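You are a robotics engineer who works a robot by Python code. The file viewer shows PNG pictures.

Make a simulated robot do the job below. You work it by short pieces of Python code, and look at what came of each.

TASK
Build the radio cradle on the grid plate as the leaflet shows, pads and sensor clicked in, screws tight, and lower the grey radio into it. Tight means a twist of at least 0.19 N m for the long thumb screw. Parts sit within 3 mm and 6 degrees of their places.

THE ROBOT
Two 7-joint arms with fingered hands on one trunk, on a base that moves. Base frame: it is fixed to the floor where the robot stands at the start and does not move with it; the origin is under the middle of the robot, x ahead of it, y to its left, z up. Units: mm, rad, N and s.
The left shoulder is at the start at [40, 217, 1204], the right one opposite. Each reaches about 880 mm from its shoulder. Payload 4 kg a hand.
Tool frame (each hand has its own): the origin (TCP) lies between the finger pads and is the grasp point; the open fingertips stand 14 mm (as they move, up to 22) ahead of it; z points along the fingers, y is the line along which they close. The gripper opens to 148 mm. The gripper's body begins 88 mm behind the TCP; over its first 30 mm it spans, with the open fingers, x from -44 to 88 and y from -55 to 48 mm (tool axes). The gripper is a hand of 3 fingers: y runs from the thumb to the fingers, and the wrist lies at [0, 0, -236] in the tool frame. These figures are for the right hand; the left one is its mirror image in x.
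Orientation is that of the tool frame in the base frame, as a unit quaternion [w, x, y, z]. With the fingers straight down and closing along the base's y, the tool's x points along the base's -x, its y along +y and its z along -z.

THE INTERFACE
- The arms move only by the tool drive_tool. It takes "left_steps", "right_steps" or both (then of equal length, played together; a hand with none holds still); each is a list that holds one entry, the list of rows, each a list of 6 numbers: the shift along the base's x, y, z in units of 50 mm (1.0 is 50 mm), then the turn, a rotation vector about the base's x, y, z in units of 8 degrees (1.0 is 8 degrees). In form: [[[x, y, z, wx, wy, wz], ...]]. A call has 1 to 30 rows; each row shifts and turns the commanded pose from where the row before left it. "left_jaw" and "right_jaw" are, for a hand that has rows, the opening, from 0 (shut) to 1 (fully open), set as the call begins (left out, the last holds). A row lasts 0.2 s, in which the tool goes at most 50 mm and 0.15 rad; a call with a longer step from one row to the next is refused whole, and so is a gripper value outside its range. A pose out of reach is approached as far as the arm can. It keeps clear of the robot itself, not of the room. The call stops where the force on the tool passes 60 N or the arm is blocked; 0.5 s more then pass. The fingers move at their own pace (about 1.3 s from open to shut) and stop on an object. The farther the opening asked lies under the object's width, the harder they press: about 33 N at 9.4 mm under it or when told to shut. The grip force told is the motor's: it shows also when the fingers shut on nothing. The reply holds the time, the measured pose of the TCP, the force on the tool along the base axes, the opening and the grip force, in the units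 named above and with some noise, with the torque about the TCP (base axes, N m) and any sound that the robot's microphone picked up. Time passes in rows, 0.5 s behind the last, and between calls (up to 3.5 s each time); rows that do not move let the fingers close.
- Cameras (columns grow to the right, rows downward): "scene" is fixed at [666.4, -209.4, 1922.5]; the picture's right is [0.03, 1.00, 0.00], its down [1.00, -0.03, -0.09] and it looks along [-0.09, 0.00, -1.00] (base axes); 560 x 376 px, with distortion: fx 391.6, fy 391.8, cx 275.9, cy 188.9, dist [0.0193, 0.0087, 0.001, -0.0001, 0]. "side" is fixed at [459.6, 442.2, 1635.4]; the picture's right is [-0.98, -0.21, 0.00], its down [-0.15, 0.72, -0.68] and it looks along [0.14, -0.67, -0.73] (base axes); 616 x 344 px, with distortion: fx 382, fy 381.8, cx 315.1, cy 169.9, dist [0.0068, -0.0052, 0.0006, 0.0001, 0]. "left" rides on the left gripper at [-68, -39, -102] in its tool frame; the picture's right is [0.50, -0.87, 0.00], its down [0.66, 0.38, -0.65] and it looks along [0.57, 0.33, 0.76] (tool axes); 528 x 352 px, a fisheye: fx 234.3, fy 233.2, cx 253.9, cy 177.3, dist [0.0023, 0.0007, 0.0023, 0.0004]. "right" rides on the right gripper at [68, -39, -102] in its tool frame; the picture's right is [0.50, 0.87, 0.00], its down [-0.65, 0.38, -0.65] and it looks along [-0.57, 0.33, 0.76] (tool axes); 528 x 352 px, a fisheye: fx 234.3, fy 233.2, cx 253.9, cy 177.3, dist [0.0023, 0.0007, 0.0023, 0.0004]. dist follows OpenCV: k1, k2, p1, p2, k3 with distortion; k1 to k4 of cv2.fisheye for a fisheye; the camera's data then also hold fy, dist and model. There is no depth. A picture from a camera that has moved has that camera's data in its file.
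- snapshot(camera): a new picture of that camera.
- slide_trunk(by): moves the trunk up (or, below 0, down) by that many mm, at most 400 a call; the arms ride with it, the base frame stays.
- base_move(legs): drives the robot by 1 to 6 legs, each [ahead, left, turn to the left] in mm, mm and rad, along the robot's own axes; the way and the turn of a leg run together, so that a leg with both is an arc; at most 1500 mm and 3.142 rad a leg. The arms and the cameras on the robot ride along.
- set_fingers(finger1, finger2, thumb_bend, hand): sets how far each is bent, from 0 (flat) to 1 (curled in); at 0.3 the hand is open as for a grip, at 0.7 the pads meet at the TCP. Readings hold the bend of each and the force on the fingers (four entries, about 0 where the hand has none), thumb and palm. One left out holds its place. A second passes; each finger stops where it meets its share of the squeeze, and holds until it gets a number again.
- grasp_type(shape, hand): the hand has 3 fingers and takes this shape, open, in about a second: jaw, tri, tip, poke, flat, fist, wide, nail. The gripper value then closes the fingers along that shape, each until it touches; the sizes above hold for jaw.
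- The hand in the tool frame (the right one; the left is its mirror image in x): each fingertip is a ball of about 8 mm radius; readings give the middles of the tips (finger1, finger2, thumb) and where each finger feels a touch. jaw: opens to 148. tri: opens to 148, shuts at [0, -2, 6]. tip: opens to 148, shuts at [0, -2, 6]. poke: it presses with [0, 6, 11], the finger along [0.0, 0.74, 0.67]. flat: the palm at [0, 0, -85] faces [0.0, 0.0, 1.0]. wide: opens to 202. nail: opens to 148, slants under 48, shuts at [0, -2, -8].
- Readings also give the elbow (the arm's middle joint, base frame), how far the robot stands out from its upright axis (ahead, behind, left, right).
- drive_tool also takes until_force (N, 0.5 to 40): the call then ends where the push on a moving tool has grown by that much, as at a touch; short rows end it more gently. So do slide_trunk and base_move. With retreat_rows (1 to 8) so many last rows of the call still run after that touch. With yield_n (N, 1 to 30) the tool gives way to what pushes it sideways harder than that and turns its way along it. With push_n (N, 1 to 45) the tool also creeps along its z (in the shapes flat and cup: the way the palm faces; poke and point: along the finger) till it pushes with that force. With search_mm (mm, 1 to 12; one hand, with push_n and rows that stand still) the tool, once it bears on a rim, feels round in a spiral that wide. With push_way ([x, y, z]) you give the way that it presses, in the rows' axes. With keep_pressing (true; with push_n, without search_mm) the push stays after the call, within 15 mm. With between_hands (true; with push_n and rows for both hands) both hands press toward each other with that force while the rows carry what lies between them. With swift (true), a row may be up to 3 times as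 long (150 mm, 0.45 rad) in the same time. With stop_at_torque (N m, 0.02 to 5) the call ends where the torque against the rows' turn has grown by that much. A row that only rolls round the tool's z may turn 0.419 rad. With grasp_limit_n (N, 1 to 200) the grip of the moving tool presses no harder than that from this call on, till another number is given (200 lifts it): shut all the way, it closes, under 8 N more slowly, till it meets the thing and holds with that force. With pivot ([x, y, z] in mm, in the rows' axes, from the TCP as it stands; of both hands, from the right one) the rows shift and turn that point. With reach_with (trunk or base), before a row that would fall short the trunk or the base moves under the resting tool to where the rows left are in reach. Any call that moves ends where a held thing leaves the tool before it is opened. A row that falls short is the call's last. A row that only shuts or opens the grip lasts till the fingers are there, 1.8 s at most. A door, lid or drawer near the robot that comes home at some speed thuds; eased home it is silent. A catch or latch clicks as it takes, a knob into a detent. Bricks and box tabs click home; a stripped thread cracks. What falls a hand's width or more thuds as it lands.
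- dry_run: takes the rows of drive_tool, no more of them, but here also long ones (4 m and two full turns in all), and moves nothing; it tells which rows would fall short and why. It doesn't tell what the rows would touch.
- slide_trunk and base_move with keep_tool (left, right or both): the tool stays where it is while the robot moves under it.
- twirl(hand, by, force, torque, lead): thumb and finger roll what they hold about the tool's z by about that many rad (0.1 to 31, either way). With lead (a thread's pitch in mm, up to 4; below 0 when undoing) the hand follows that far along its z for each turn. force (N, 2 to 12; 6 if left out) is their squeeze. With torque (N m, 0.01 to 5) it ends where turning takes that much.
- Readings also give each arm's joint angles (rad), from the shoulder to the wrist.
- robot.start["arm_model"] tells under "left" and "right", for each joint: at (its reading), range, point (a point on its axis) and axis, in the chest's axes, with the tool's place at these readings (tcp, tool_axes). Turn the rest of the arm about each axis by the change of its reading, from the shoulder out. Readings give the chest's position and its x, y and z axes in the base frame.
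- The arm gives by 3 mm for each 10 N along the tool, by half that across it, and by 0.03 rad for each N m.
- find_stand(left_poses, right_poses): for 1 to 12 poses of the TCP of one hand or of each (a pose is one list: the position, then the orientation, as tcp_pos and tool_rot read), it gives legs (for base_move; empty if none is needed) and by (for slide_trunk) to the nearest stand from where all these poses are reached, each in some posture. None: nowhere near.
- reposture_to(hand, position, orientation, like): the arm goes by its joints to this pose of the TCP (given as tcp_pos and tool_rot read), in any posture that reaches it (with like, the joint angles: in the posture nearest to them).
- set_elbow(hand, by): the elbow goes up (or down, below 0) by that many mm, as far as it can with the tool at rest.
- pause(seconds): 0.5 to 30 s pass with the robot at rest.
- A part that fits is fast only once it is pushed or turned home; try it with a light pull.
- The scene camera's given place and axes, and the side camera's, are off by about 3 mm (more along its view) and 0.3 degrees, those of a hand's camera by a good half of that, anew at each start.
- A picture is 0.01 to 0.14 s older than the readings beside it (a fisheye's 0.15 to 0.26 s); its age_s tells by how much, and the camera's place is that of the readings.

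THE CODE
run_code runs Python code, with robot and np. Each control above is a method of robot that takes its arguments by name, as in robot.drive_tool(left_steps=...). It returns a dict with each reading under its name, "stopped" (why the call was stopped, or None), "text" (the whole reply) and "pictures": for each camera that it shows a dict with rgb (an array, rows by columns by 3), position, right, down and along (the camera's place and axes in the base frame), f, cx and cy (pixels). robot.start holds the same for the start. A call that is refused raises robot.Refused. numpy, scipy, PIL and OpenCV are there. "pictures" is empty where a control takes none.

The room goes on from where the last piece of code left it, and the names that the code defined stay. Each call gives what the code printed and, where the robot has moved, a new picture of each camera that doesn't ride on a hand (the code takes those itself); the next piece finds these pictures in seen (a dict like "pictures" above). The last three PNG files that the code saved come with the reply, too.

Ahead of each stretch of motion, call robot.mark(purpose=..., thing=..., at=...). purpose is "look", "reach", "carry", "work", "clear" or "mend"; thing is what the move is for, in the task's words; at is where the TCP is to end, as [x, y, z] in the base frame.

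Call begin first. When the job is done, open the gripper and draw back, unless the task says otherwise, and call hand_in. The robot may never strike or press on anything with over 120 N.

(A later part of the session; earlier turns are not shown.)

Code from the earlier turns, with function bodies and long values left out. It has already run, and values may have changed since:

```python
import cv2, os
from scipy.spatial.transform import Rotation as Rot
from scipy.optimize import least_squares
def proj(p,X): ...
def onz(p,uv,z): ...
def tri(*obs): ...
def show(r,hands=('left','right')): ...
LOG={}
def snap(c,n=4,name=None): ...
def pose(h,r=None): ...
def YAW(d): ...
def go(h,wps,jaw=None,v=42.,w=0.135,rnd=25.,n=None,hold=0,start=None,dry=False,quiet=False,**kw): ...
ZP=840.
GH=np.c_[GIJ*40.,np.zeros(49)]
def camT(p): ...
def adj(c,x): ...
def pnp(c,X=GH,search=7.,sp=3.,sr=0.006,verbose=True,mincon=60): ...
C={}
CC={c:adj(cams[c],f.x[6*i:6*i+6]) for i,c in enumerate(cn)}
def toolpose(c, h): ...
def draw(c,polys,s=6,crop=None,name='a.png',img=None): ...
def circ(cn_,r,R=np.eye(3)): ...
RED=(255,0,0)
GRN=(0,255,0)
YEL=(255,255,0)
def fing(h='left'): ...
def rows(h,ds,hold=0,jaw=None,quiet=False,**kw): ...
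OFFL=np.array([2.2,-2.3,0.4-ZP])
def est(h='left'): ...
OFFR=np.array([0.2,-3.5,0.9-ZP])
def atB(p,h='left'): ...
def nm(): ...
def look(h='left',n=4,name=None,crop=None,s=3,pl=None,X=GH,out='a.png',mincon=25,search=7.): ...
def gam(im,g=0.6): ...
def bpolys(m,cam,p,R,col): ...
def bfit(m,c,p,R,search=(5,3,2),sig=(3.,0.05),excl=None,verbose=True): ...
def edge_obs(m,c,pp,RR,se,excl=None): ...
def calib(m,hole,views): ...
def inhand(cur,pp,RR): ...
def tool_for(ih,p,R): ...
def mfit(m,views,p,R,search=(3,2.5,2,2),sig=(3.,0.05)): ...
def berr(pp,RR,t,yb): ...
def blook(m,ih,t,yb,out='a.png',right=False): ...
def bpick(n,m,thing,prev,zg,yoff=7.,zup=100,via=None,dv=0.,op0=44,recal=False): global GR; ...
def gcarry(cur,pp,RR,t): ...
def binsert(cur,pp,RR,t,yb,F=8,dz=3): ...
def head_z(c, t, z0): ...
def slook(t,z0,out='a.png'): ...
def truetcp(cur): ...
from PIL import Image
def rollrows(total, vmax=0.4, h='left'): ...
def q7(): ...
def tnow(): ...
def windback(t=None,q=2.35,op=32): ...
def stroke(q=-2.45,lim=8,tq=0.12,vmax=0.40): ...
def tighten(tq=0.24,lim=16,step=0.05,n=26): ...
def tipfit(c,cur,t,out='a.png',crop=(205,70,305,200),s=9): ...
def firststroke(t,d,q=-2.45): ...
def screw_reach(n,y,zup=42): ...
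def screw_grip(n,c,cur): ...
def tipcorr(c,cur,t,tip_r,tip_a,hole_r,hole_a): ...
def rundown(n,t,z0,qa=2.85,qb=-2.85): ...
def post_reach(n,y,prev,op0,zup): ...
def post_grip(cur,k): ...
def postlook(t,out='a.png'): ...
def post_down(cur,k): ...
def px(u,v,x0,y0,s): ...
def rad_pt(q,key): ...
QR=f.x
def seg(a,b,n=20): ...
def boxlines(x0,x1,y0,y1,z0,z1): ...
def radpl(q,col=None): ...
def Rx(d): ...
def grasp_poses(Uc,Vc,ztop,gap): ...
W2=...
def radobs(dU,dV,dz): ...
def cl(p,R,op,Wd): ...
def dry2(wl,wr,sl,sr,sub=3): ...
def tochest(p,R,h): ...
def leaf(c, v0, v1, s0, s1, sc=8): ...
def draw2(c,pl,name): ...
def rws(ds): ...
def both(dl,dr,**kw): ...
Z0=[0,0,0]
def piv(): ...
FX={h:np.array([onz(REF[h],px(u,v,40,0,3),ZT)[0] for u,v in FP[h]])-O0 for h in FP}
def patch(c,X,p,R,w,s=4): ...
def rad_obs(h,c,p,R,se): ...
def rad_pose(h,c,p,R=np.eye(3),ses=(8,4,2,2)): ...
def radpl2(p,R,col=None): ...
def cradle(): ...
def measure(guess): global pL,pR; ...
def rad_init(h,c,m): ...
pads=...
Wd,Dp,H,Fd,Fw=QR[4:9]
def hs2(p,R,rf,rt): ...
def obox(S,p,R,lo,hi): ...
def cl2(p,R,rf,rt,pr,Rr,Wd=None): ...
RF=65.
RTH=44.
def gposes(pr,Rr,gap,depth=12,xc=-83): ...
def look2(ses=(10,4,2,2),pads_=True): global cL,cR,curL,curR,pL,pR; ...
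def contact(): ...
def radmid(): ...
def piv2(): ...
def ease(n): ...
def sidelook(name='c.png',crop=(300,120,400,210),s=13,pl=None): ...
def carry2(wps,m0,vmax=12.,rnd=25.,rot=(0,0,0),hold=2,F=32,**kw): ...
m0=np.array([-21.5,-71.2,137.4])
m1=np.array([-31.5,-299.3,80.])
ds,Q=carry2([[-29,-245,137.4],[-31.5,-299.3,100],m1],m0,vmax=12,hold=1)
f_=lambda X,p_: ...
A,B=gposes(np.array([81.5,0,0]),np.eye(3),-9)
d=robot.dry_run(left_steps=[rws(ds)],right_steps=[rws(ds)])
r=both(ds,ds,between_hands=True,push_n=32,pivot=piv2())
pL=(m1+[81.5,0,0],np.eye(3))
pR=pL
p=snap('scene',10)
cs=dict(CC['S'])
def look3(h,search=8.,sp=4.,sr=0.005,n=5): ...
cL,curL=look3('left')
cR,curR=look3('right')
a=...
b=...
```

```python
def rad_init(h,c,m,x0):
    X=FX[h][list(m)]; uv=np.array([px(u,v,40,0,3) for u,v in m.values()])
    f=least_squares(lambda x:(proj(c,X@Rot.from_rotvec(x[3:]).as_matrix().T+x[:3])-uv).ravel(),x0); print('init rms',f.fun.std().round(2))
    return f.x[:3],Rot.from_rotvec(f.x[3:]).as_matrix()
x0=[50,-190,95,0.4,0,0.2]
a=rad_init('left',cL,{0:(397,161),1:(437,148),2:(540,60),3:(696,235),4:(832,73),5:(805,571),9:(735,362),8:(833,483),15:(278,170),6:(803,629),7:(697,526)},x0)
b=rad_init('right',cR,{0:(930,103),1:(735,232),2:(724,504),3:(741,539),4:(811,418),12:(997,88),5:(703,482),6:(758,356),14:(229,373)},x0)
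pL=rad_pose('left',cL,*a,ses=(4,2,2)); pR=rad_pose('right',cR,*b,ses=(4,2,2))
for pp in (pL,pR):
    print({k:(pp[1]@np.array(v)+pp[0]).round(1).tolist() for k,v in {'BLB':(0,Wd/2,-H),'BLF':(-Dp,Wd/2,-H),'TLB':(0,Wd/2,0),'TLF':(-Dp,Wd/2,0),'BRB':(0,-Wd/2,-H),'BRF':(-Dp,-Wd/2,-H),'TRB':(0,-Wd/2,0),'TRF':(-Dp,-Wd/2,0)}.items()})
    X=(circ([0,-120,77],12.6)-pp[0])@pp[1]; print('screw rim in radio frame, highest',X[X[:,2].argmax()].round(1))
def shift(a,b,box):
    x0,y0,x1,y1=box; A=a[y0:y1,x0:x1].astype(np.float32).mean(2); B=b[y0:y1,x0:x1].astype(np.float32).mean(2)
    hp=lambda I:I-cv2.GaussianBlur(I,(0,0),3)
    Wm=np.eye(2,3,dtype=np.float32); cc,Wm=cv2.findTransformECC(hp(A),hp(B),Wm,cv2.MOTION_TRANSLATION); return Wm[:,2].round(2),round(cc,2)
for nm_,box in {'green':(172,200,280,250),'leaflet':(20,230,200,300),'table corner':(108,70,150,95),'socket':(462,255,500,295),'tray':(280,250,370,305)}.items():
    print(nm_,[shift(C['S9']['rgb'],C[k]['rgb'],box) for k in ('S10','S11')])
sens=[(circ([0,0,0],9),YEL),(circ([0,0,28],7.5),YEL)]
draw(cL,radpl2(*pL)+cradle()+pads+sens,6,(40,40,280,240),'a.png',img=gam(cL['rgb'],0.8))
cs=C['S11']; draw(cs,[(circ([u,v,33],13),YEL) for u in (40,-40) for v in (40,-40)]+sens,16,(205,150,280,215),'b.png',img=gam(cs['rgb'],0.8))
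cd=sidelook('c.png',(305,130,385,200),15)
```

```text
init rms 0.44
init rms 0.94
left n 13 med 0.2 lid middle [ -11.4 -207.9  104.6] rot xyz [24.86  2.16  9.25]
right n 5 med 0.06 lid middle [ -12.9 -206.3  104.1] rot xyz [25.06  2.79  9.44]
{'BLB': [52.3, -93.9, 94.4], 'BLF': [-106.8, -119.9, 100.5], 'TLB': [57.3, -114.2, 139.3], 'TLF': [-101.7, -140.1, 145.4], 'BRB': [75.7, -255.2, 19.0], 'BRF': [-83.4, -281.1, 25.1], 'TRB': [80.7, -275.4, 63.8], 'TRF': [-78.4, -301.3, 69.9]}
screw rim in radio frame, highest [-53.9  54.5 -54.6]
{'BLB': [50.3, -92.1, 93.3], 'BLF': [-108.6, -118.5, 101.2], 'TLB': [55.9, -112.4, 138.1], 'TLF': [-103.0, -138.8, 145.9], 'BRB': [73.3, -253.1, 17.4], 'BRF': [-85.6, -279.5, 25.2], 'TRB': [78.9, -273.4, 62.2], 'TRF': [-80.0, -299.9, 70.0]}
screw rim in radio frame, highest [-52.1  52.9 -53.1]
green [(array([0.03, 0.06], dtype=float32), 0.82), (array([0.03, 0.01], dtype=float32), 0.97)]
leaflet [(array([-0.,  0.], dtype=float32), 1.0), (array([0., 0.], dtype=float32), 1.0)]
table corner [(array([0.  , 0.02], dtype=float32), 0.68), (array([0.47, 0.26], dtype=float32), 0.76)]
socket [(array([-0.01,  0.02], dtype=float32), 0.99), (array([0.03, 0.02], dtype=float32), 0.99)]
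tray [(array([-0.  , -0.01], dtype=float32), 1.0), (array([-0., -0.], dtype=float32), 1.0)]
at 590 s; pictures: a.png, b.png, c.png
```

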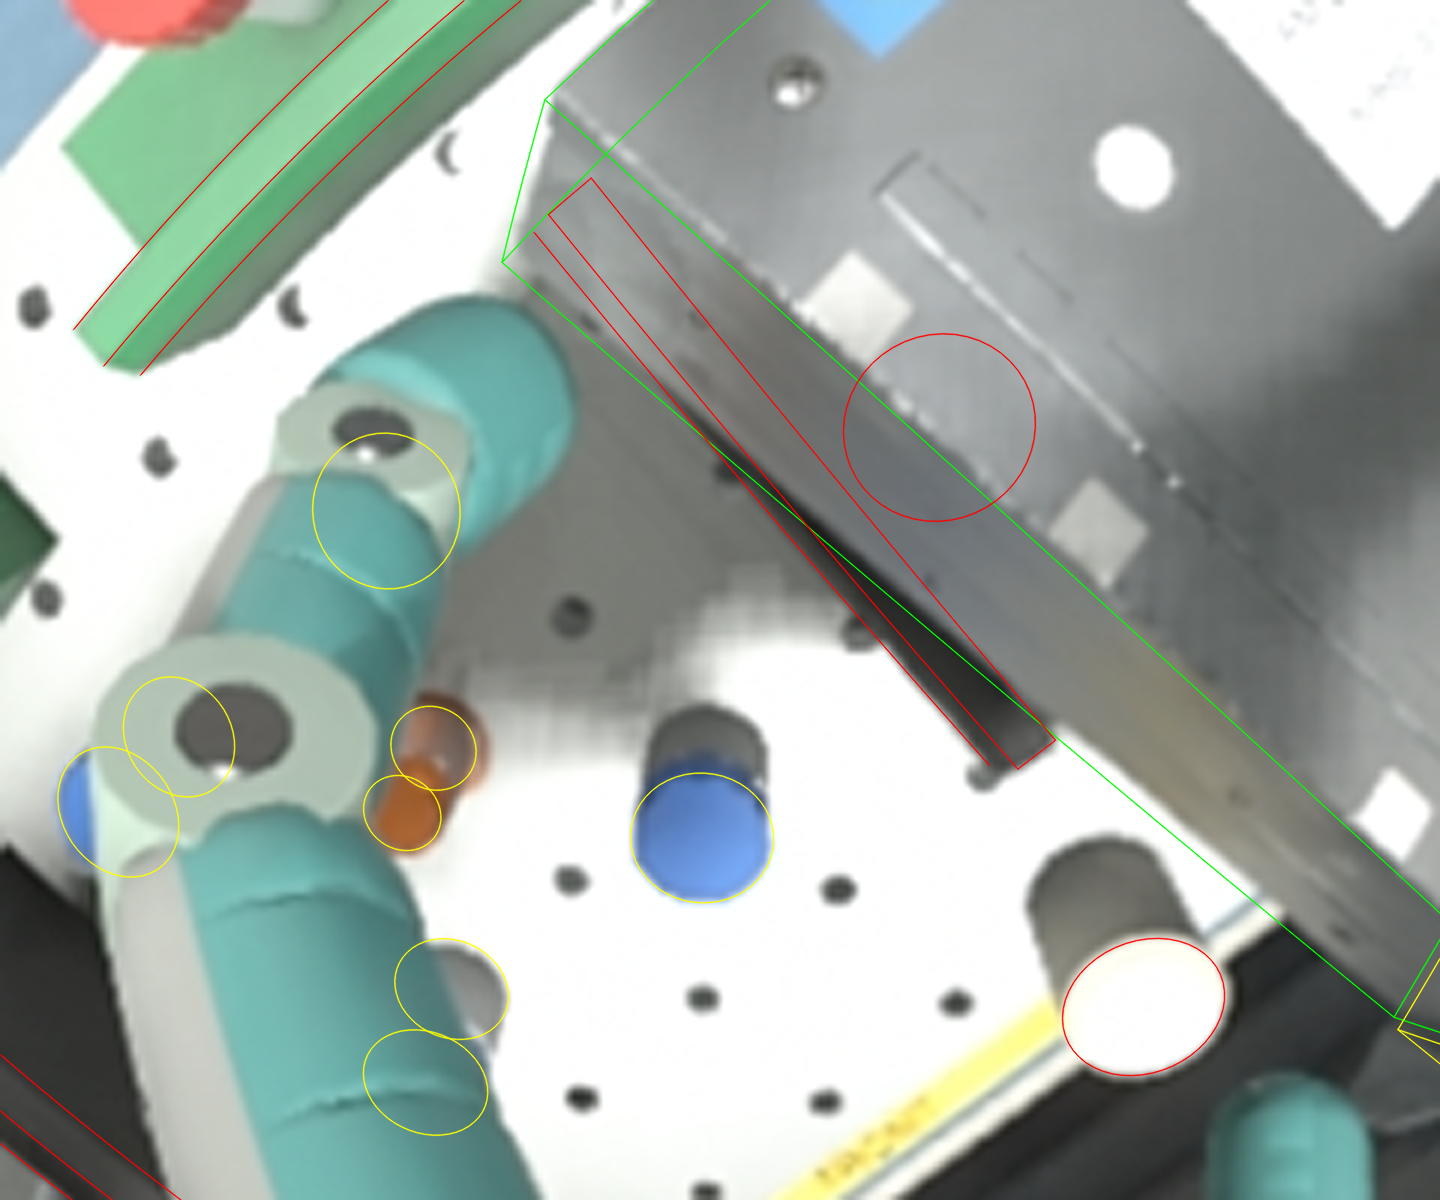

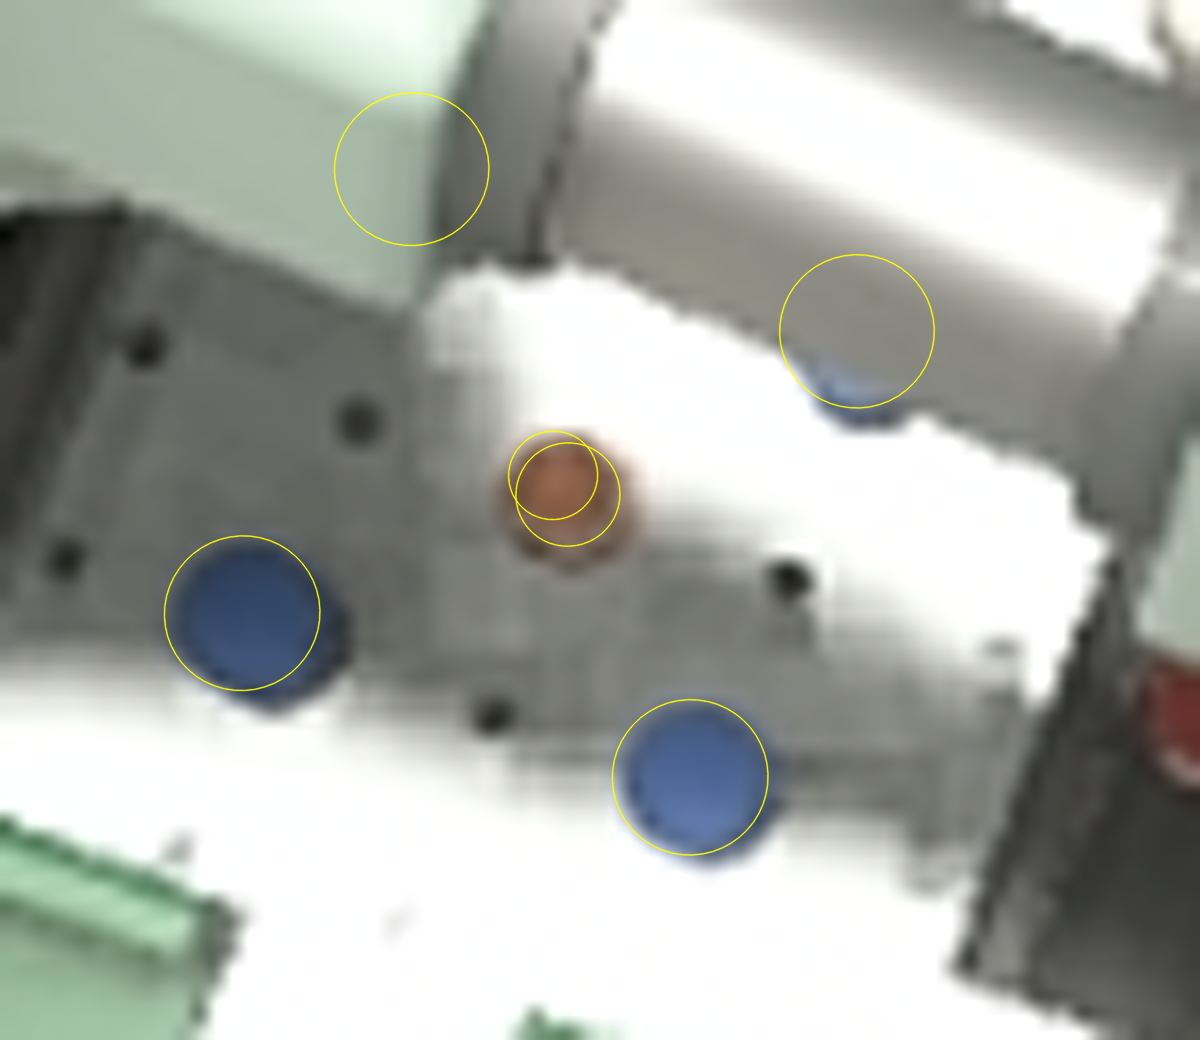

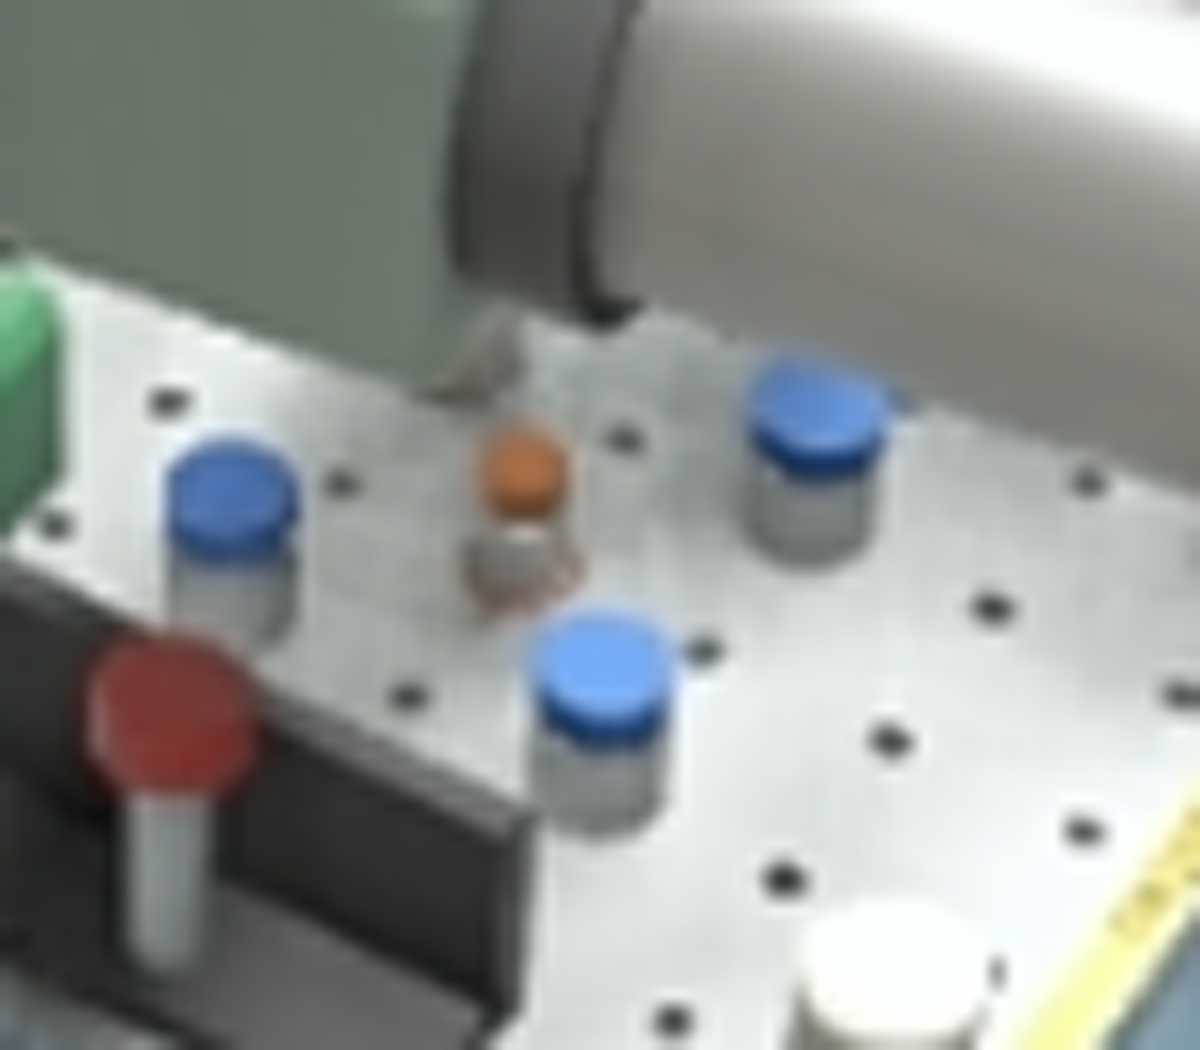

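```python
def shiftE(a,b,box):
    x0,y0,x1,y1=box; A=a[y0:y1,x0:x1].astype(np.float32).mean(2); B=b[y0:y1,x0:x1].astype(np.float32).mean(2)
    hp=lambda I:cv2.GaussianBlur(I,(0,0),0.7)-cv2.GaussianBlur(I,(0,0),4)
    Wm=np.eye(2,3,dtype=np.float32); cc,Wm=cv2.findTransformECC(hp(A),hp(B),Wm,cv2.MOTION_TRANSLATION); return Wm[:,2].round(2).tolist(),round(cc,2)
for nm_,box in {'ped left':(196,5,232,50),'ped corner':(290,40,335,75),'base button':(320,85,348,110),'chest':(255,0,335,38)}.items():
    try: print(nm_,[shiftE(C['S9']['rgb'],C[k]['rgb'],box) for k in ('S10','S11')])
    except Exception as e: print(nm_,'fail')
im=np.vstack([C[k]['rgb'][0:125,180:370] for k in ('S9','S10','S11')]); Image.fromarray(gam(im,0.7)).resize((190*4,375*4),Image.BICUBIC).save('a.png')
names=[k for k in LOG if k.startswith('L')][-24:]
for k in names:
    p=LOG[k]; c=camT(p); h='left' if (c['position'][1]>toolpose(c,'left')[0][1]-1e9 and True) else 'right'
    best=None
    for h in ('left','right'):
        cc=adj(c,np.r_[(OFFL if h=='left' else OFFR)+[0,0,ZP],0,0,0.002*(h=='left')])
        if h not in p['r']['pictures']: continue
        try:
            c2=pnp(cc,GH,mincon=20,search=8.,sp=5.,sr=0.003,verbose=False); idx,uv=c2['obs']
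            print(k,h,'n',len(idx),'rms',(proj(c2,GH[idx])-uv).std().round(2),'d',c2['x'][:3].round(1),'cam',c2['position'].round(0))
        except Exception as e: print(k,h,'none')
```

```text
ped left [([-1.0099999904632568, -1.350000023841858], 0.96), ([-0.8700000047683716, -0.7099999785423279], 0.97)]
ped corner [([-1.4600000381469727, -1.4199999570846558], 0.95), ([-1.1699999570846558, -0.5899999737739563], 0.98)]
base button [([-0.17000000178813934, -0.38999998569488525], 0.99), ([-0.25999999046325684, -0.23000000417232513], 0.98)]
chest [([-1.409999966621399, -1.850000023841858], 0.97), ([-1.1299999952316284, -1.090000033378601], 0.98)]
L102 left n 7 rms 0.14 d [ 1.5 -1.   2.5] cam [  36. -189.  184.]
L103 right n 2 rms 0.02 d [2.3 0.6 0.8] cam [  34. -409.  181.]
L104 left n 6 rms 0.05 d [ 0.9 -2.6  1.5] cam [  35. -210.  179.]
L105 right n 5 rms 0.04 d [ 3.7 -0.3  0.3] cam [  35. -391.  181.]
L106 left n 6 rms 0.11 d [ 2.3 -1.1  0.4] cam [  37. -203.  195.]
L107 right none
L108 left n 4 rms 0.09 d [-0.3 -1.5 -0.7] cam [ 65.  93. 235.]
L109 right n 1 rms 0.0 d [-0.4  0.4  0.6] cam [  72. -112.  256.]
L110 left n 4 rms 0.09 d [ 1.2 -1.   0.6] cam [ 65.  93. 239.]
L111 right n 2 rms 0.05 d [ 2.7 -0.9 -0.8] cam [  70. -135.  249.]
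L112 left n 3 rms 0.03 d [ 0.6 -1.5  0.8] cam [ 33.  85. 186.]
L113 right none
L114 left n 2 rms 0.02 d [ 1.2 -1.6 -0.6] cam [ 34.  67. 192.]
L115 right none
L116 left n 2 rms 0.02 d [-0.9 -0.9  0.3] cam [ 34.  67. 202.]
L117 right none
L118 left n 3 rms 0.03 d [-0.4 -1.8  0.6] cam [ 48. -14. 253.]
L119 right none
L120 left n 11 rms 0.12 d [-0.1 -5.5  1.2] cam [  41. -128.  258.]
L121 right n 3 rms 0.05 d [ 1.5 -7.1 -1. ] cam [  39. -264.  256.]
L122 left n 11 rms 0.12 d [-0.1 -5.5  1.2] cam [  41. -128.  258.]
L123 right n 3 rms 0.05 d [ 1.5 -7.1 -1. ] cam [  39. -264.  256.]
L124 left n 11 rms 0.12 d [-0.1 -5.5  1.2] cam [  41. -128.  258.]
L125 right n 3 rms 0.05 d [ 1.5 -7.1 -0.9] cam [  39. -264.  256.]
at 590 s; pictures: a.png
```

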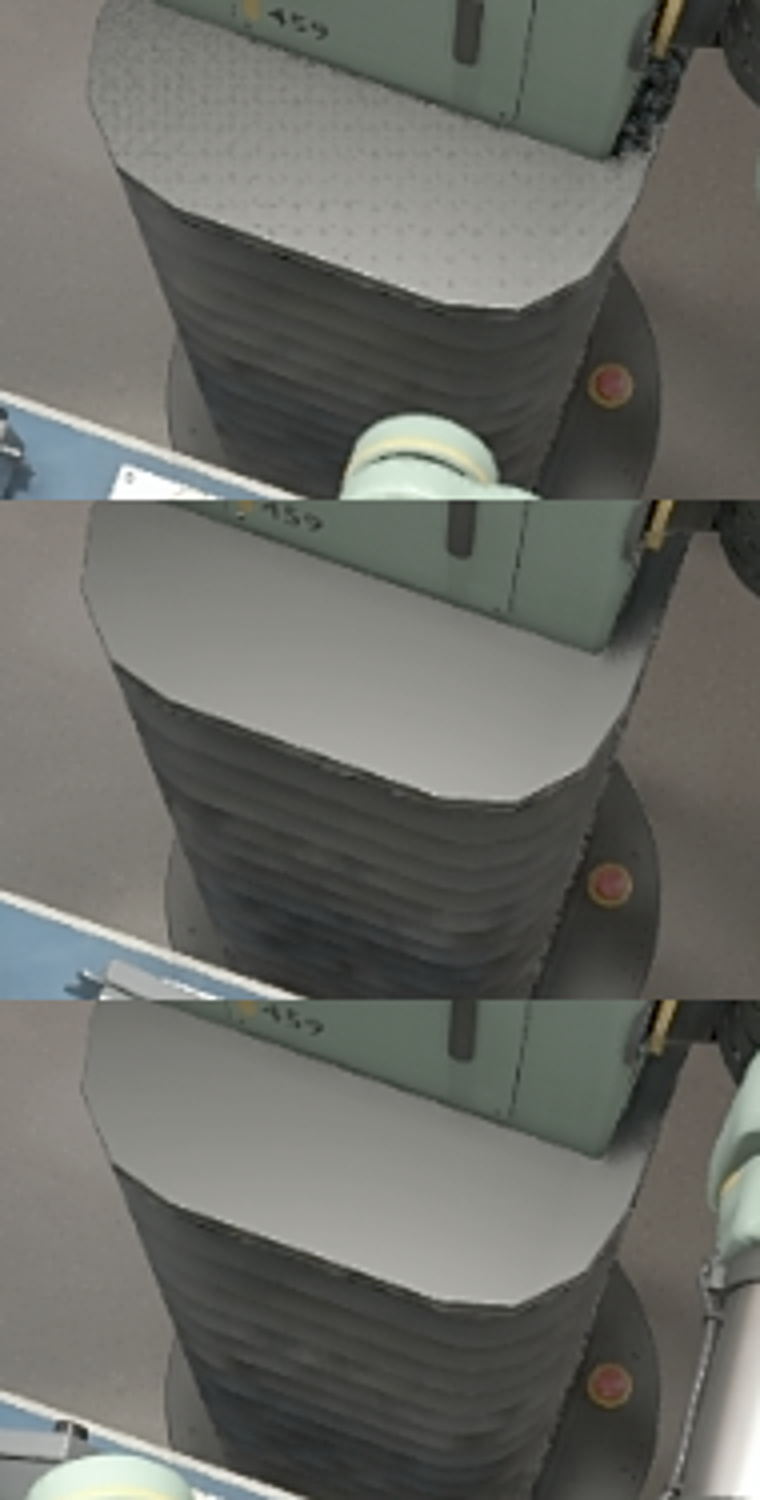

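```python
def camof(k,h):
    if k in C: return C[k]
obs=[('L109',(903,712)),('L111',(872,708)),('L113',(775,578)),('L115',(806,590)),('L119',(855,598))]
def tri2(obs):
    f=least_squares(lambda X:np.concatenate([proj(C[k],X)[0]-px(u,v,40,0,3) for k,(u,v) in obs]),[-80,-220,15.]); return f.x.round(1),f.fun.round(1)
print(tri2(obs))
for z in (5,17): print(z,[onz(C[k],px(u,v,40,0,3),z)[0].round(1).tolist() for k,(u,v) in obs])
print('age',[LOG[k].get('age_s') for k in ('L118','L119','L120','L121','L124','L125')], LOG['L124']['r']['text'][:200])
c=C['D10']; stand=[(seg([-80,-390,z],[-80,-210,z]),col) for z,col in ((17,GRN),(5,YEL),(-12,RED))]
draw(c,stand,10,(365,85,445,160),'a.png',img=gam(c['rgb'],0.6))
c=C['D1']; draw(c,radpl(QR),12,(350,70,450,150),'b.png',img=gam(c['rgb'],0.55))
c=C['L119']; draw(c,[],8,(290,110,480,270),'c.png',img=gam(c['rgb'],0.6))
```

```text
(array([ -95.3, -231.6,    5.1]), array([-1.5, -2.8, -0.3,  0.6,  0.4,  0.1, -0.2,  1. ,  1.8,  0.8]))
5 [[-97.4, -236.5, 5.0], [-94.4, -231.2, 5.0], [-95.4, -231.1, 5.0], [-93.8, -230.8, 5.0], [-96.0, -229.1, 5.0]]
17 [[-89.3, -230.6, 17.0], [-86.4, -226.4, 17.0], [-89.4, -222.6, 17.0], [-87.5, -220.7, 17.0], [-89.3, -224.3, 17.0]]
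age [0.191, 0.241, 0.191, 0.241, 0.191, 0.241] taken
at 590 s; pictures: a.png, b.png, c.png
```

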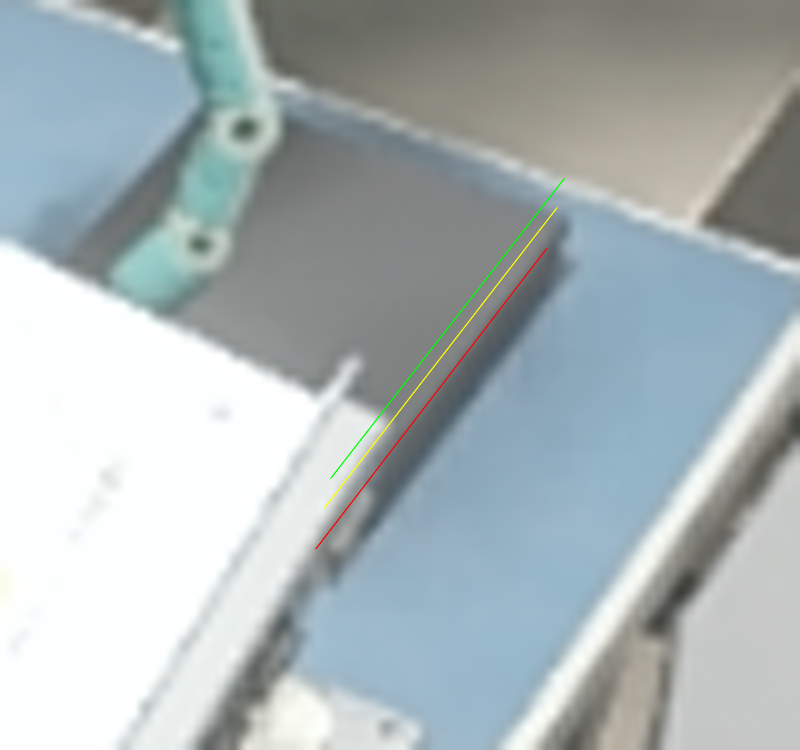

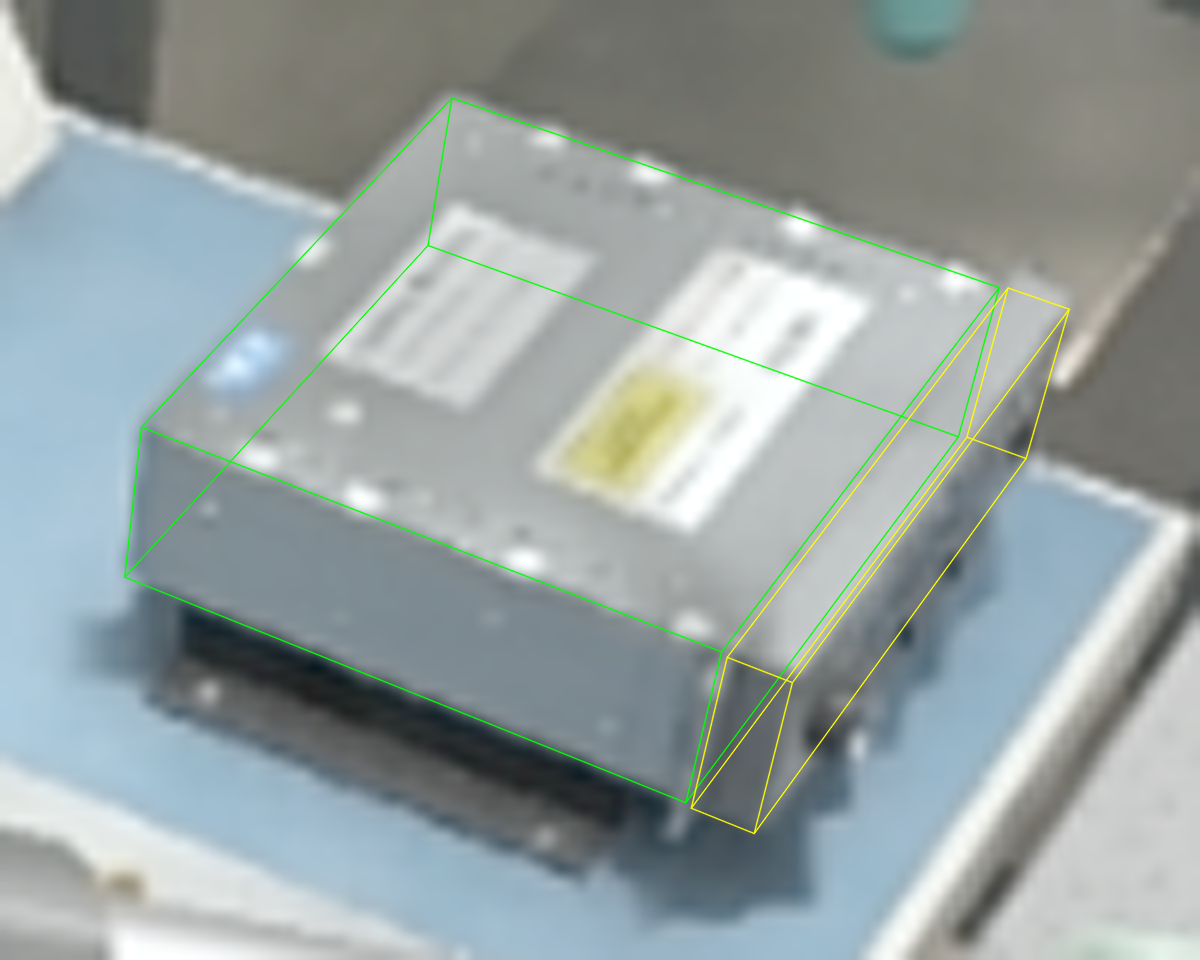

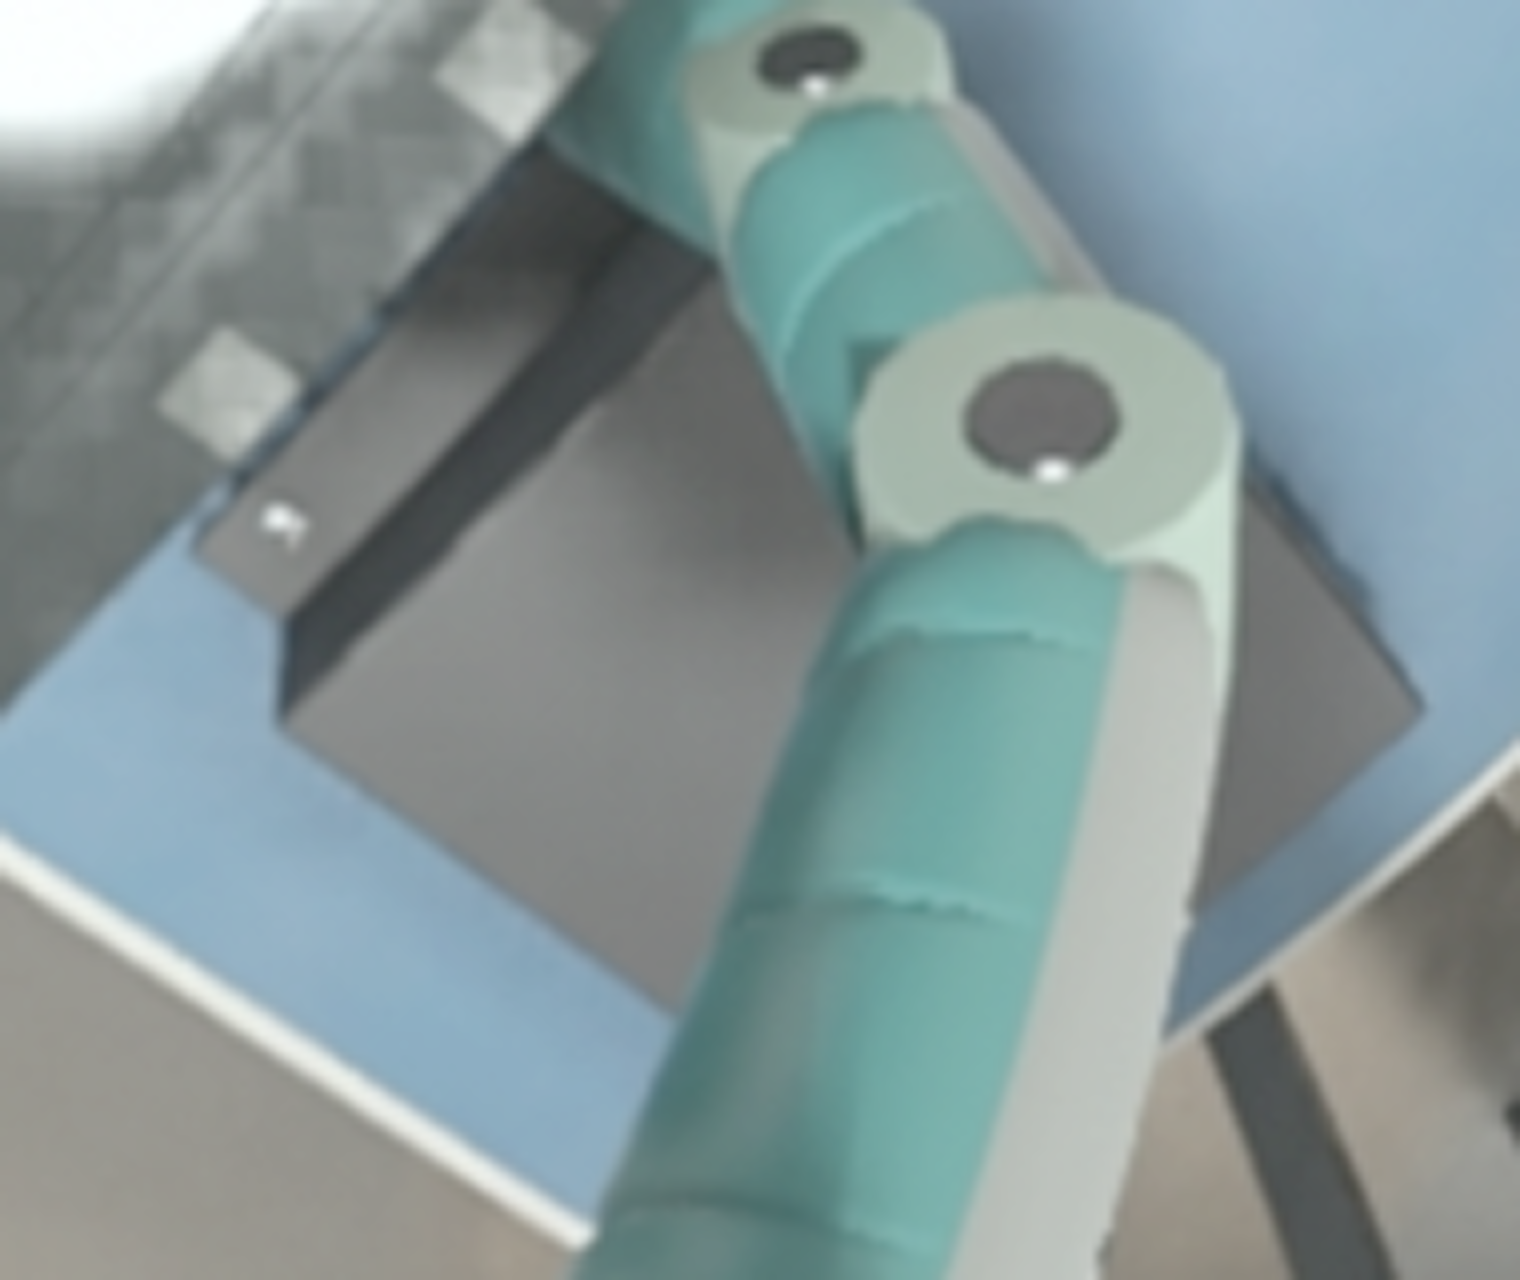

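```python
c=C['L119']
X,res=tri((C['RS1'],px(645,210,30,90,6)),(C['L119'],px(285,522,290,110,8)),(C['S9'],px(1053,566,75,75,10)),(C['L102'],px(586,484,40,0,3))); print('flange screw',X.round(1),res)
for zf in (X[2]-1.5,):
    B=onz(c,px(288,622,290,110,8),zf)[0]; print('foot of edge',B.round(1))
    f=least_squares(lambda z:proj(c,np.r_[B[:2],z])[0]-px(280,720,290,110,8),[15.]); print('top z',f.x,f.fun)
for z in (5,10,14,17,20):
    a_=onz(c,px(280,720,290,110,8),z)[0]; b_=onz(c,px(1423,708,290,110,8),z)[0]; print(z,a_.round(1),b_.round(1),'centre',((a_+b_)/2).round(1))
X,res=tri((C['D10'],px(1230,203,285,85,9)),(cR,px(893,617,40,0,3))); print('front right top',X.round(1),res)
```

```text
flange screw [ -75.4 -213.4  -16.1] [np.float64(0.1), np.float64(1.79), np.float64(0.73), np.float64(1.76)]
foot of edge [ -93.  -226.8  -17.6]
top z [11.69] [-0.02 -0.  ]
5 [ -96.7 -229.5    5. ] [  35.8 -382.8    5. ] centre [ -30.4 -306.1    5. ]
10 [ -93.9 -227.5   10. ] [  35.9 -377.7   10. ] centre [ -29.  -302.6   10. ]
14 [ -91.7 -225.9   14. ] [  36.  -373.6   14. ] centre [ -27.8 -299.8   14. ]
17 [ -90.1 -224.7   17. ] [  36.1 -370.6   17. ] centre [ -27.  -297.6   17. ]
20 [ -88.4 -223.5   20. ] [  36.2 -367.5   20. ] centre [ -26.1 -295.5   20. ]
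front right top [ -89.4 -373.6   12.1] [np.float64(0.14), np.float64(0.35)]
at 590 s; pictures: none, as the robot has not moved
```

```python
RP=Rx(-18)@YAW(0)
robot.mark(purpose='mend',thing='pad',at=atB([40,40,48]))
r=rows('left',[[2,12,6],[3,24,10],[2,16,4]],quiet=True); show(r); fing()
st=(tnow(),pose('left')[1]); print(st[0])
r=go('left',[([40,40,100],RP),([40,40,60],None)],start=st,v=25,rnd=25,hold=1,jaw=0.); fing()
cL,curL=look3('left',search=6,sp=2,sr=0.003); cR,curR=look3('right',search=6,sp=2,sr=0.003); print(truetcp(curL),tnow(),curR[0],est('right')[0])
pR=rad_pose('right',cR,*pR,ses=(8,4,2,2))
draw2(cL,radpl2(*pR)+cradle()+pads,'a.png'); draw(cL,[],7,(350,10,528,180),'b.png',img=gam(cL['rgb'],0.55)); draw2(cR,radpl2(*pR)+cradle(),'c.png')
```

```text
t 591.4 stopped: None
left T [ -21.5  -70.4 1007.6] ypr [ -0.3   0.1 -22.1] F [-0.3  0.2 -0.1] M [-0.01  0.06 -0.01] w 81.5 g 0.0 q [ 1.63  0.38 -1.55  1.94 -1.92  1.42 -0.41]
right T [ -30.8 -251.6  986.6] ypr [179.4  -0.6  21.7] F [-1.2 -0.3  0.4] M [-0.01 -0.03 -0.03] w 81.0 g 0.0 q [ 1.52  1.09 -1.47  2.07 -1.83  1.56 -1.07]
  tips [[-56.4, 33.1, 6.3], [56.2, 32.6, 5.9], [0.3, -44.8, 6.1]] ff [0.0, 0.1, 0.0, 0.0, 0.0, 0.1]
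[-20.12 -73.59 167.94]
t 594.2 stopped: None
left T [ 38.4  45.2 900.3] ypr [ -0.2  -0.3 -18.2] F [-0.3 -1.  -0.6] M [-0.01 -0.   -0.02] w 18.8 g 0.0 q [ 1.48  0.58 -1.69  1.79 -1.94  1.33 -0.74]
   stops so far : 1, the hardest at 63 N
  tips [[-24.9, 14.8, 6.2], [25.9, 15.9, 6.2], [-0.1, -6.3, 5.9]] ff [0.0, 0.1, 0.1, 0.0, 0.0, 0.0]
  see left n 8 rms 0.11 d [ 1.1 -1.2  0.3] [-0.03  0.    0.03]
  see right n 4 rms 0.03 d [ 2.8 -0.1 -1.5] [-0.07 -0.07 -0.11]
[39.49 41.55 60.84] [39.84 41.99 60.64] [ -28.63 -256.87  146.32] [ -30.62 -254.9   147.6 ]
right n 9 med 0.22 lid middle [ -11.8 -208.1  102.6] rot xyz [25.58  3.36  9.68]
at 595 s; pictures: scene, side, a.png, b.png, c.png
```

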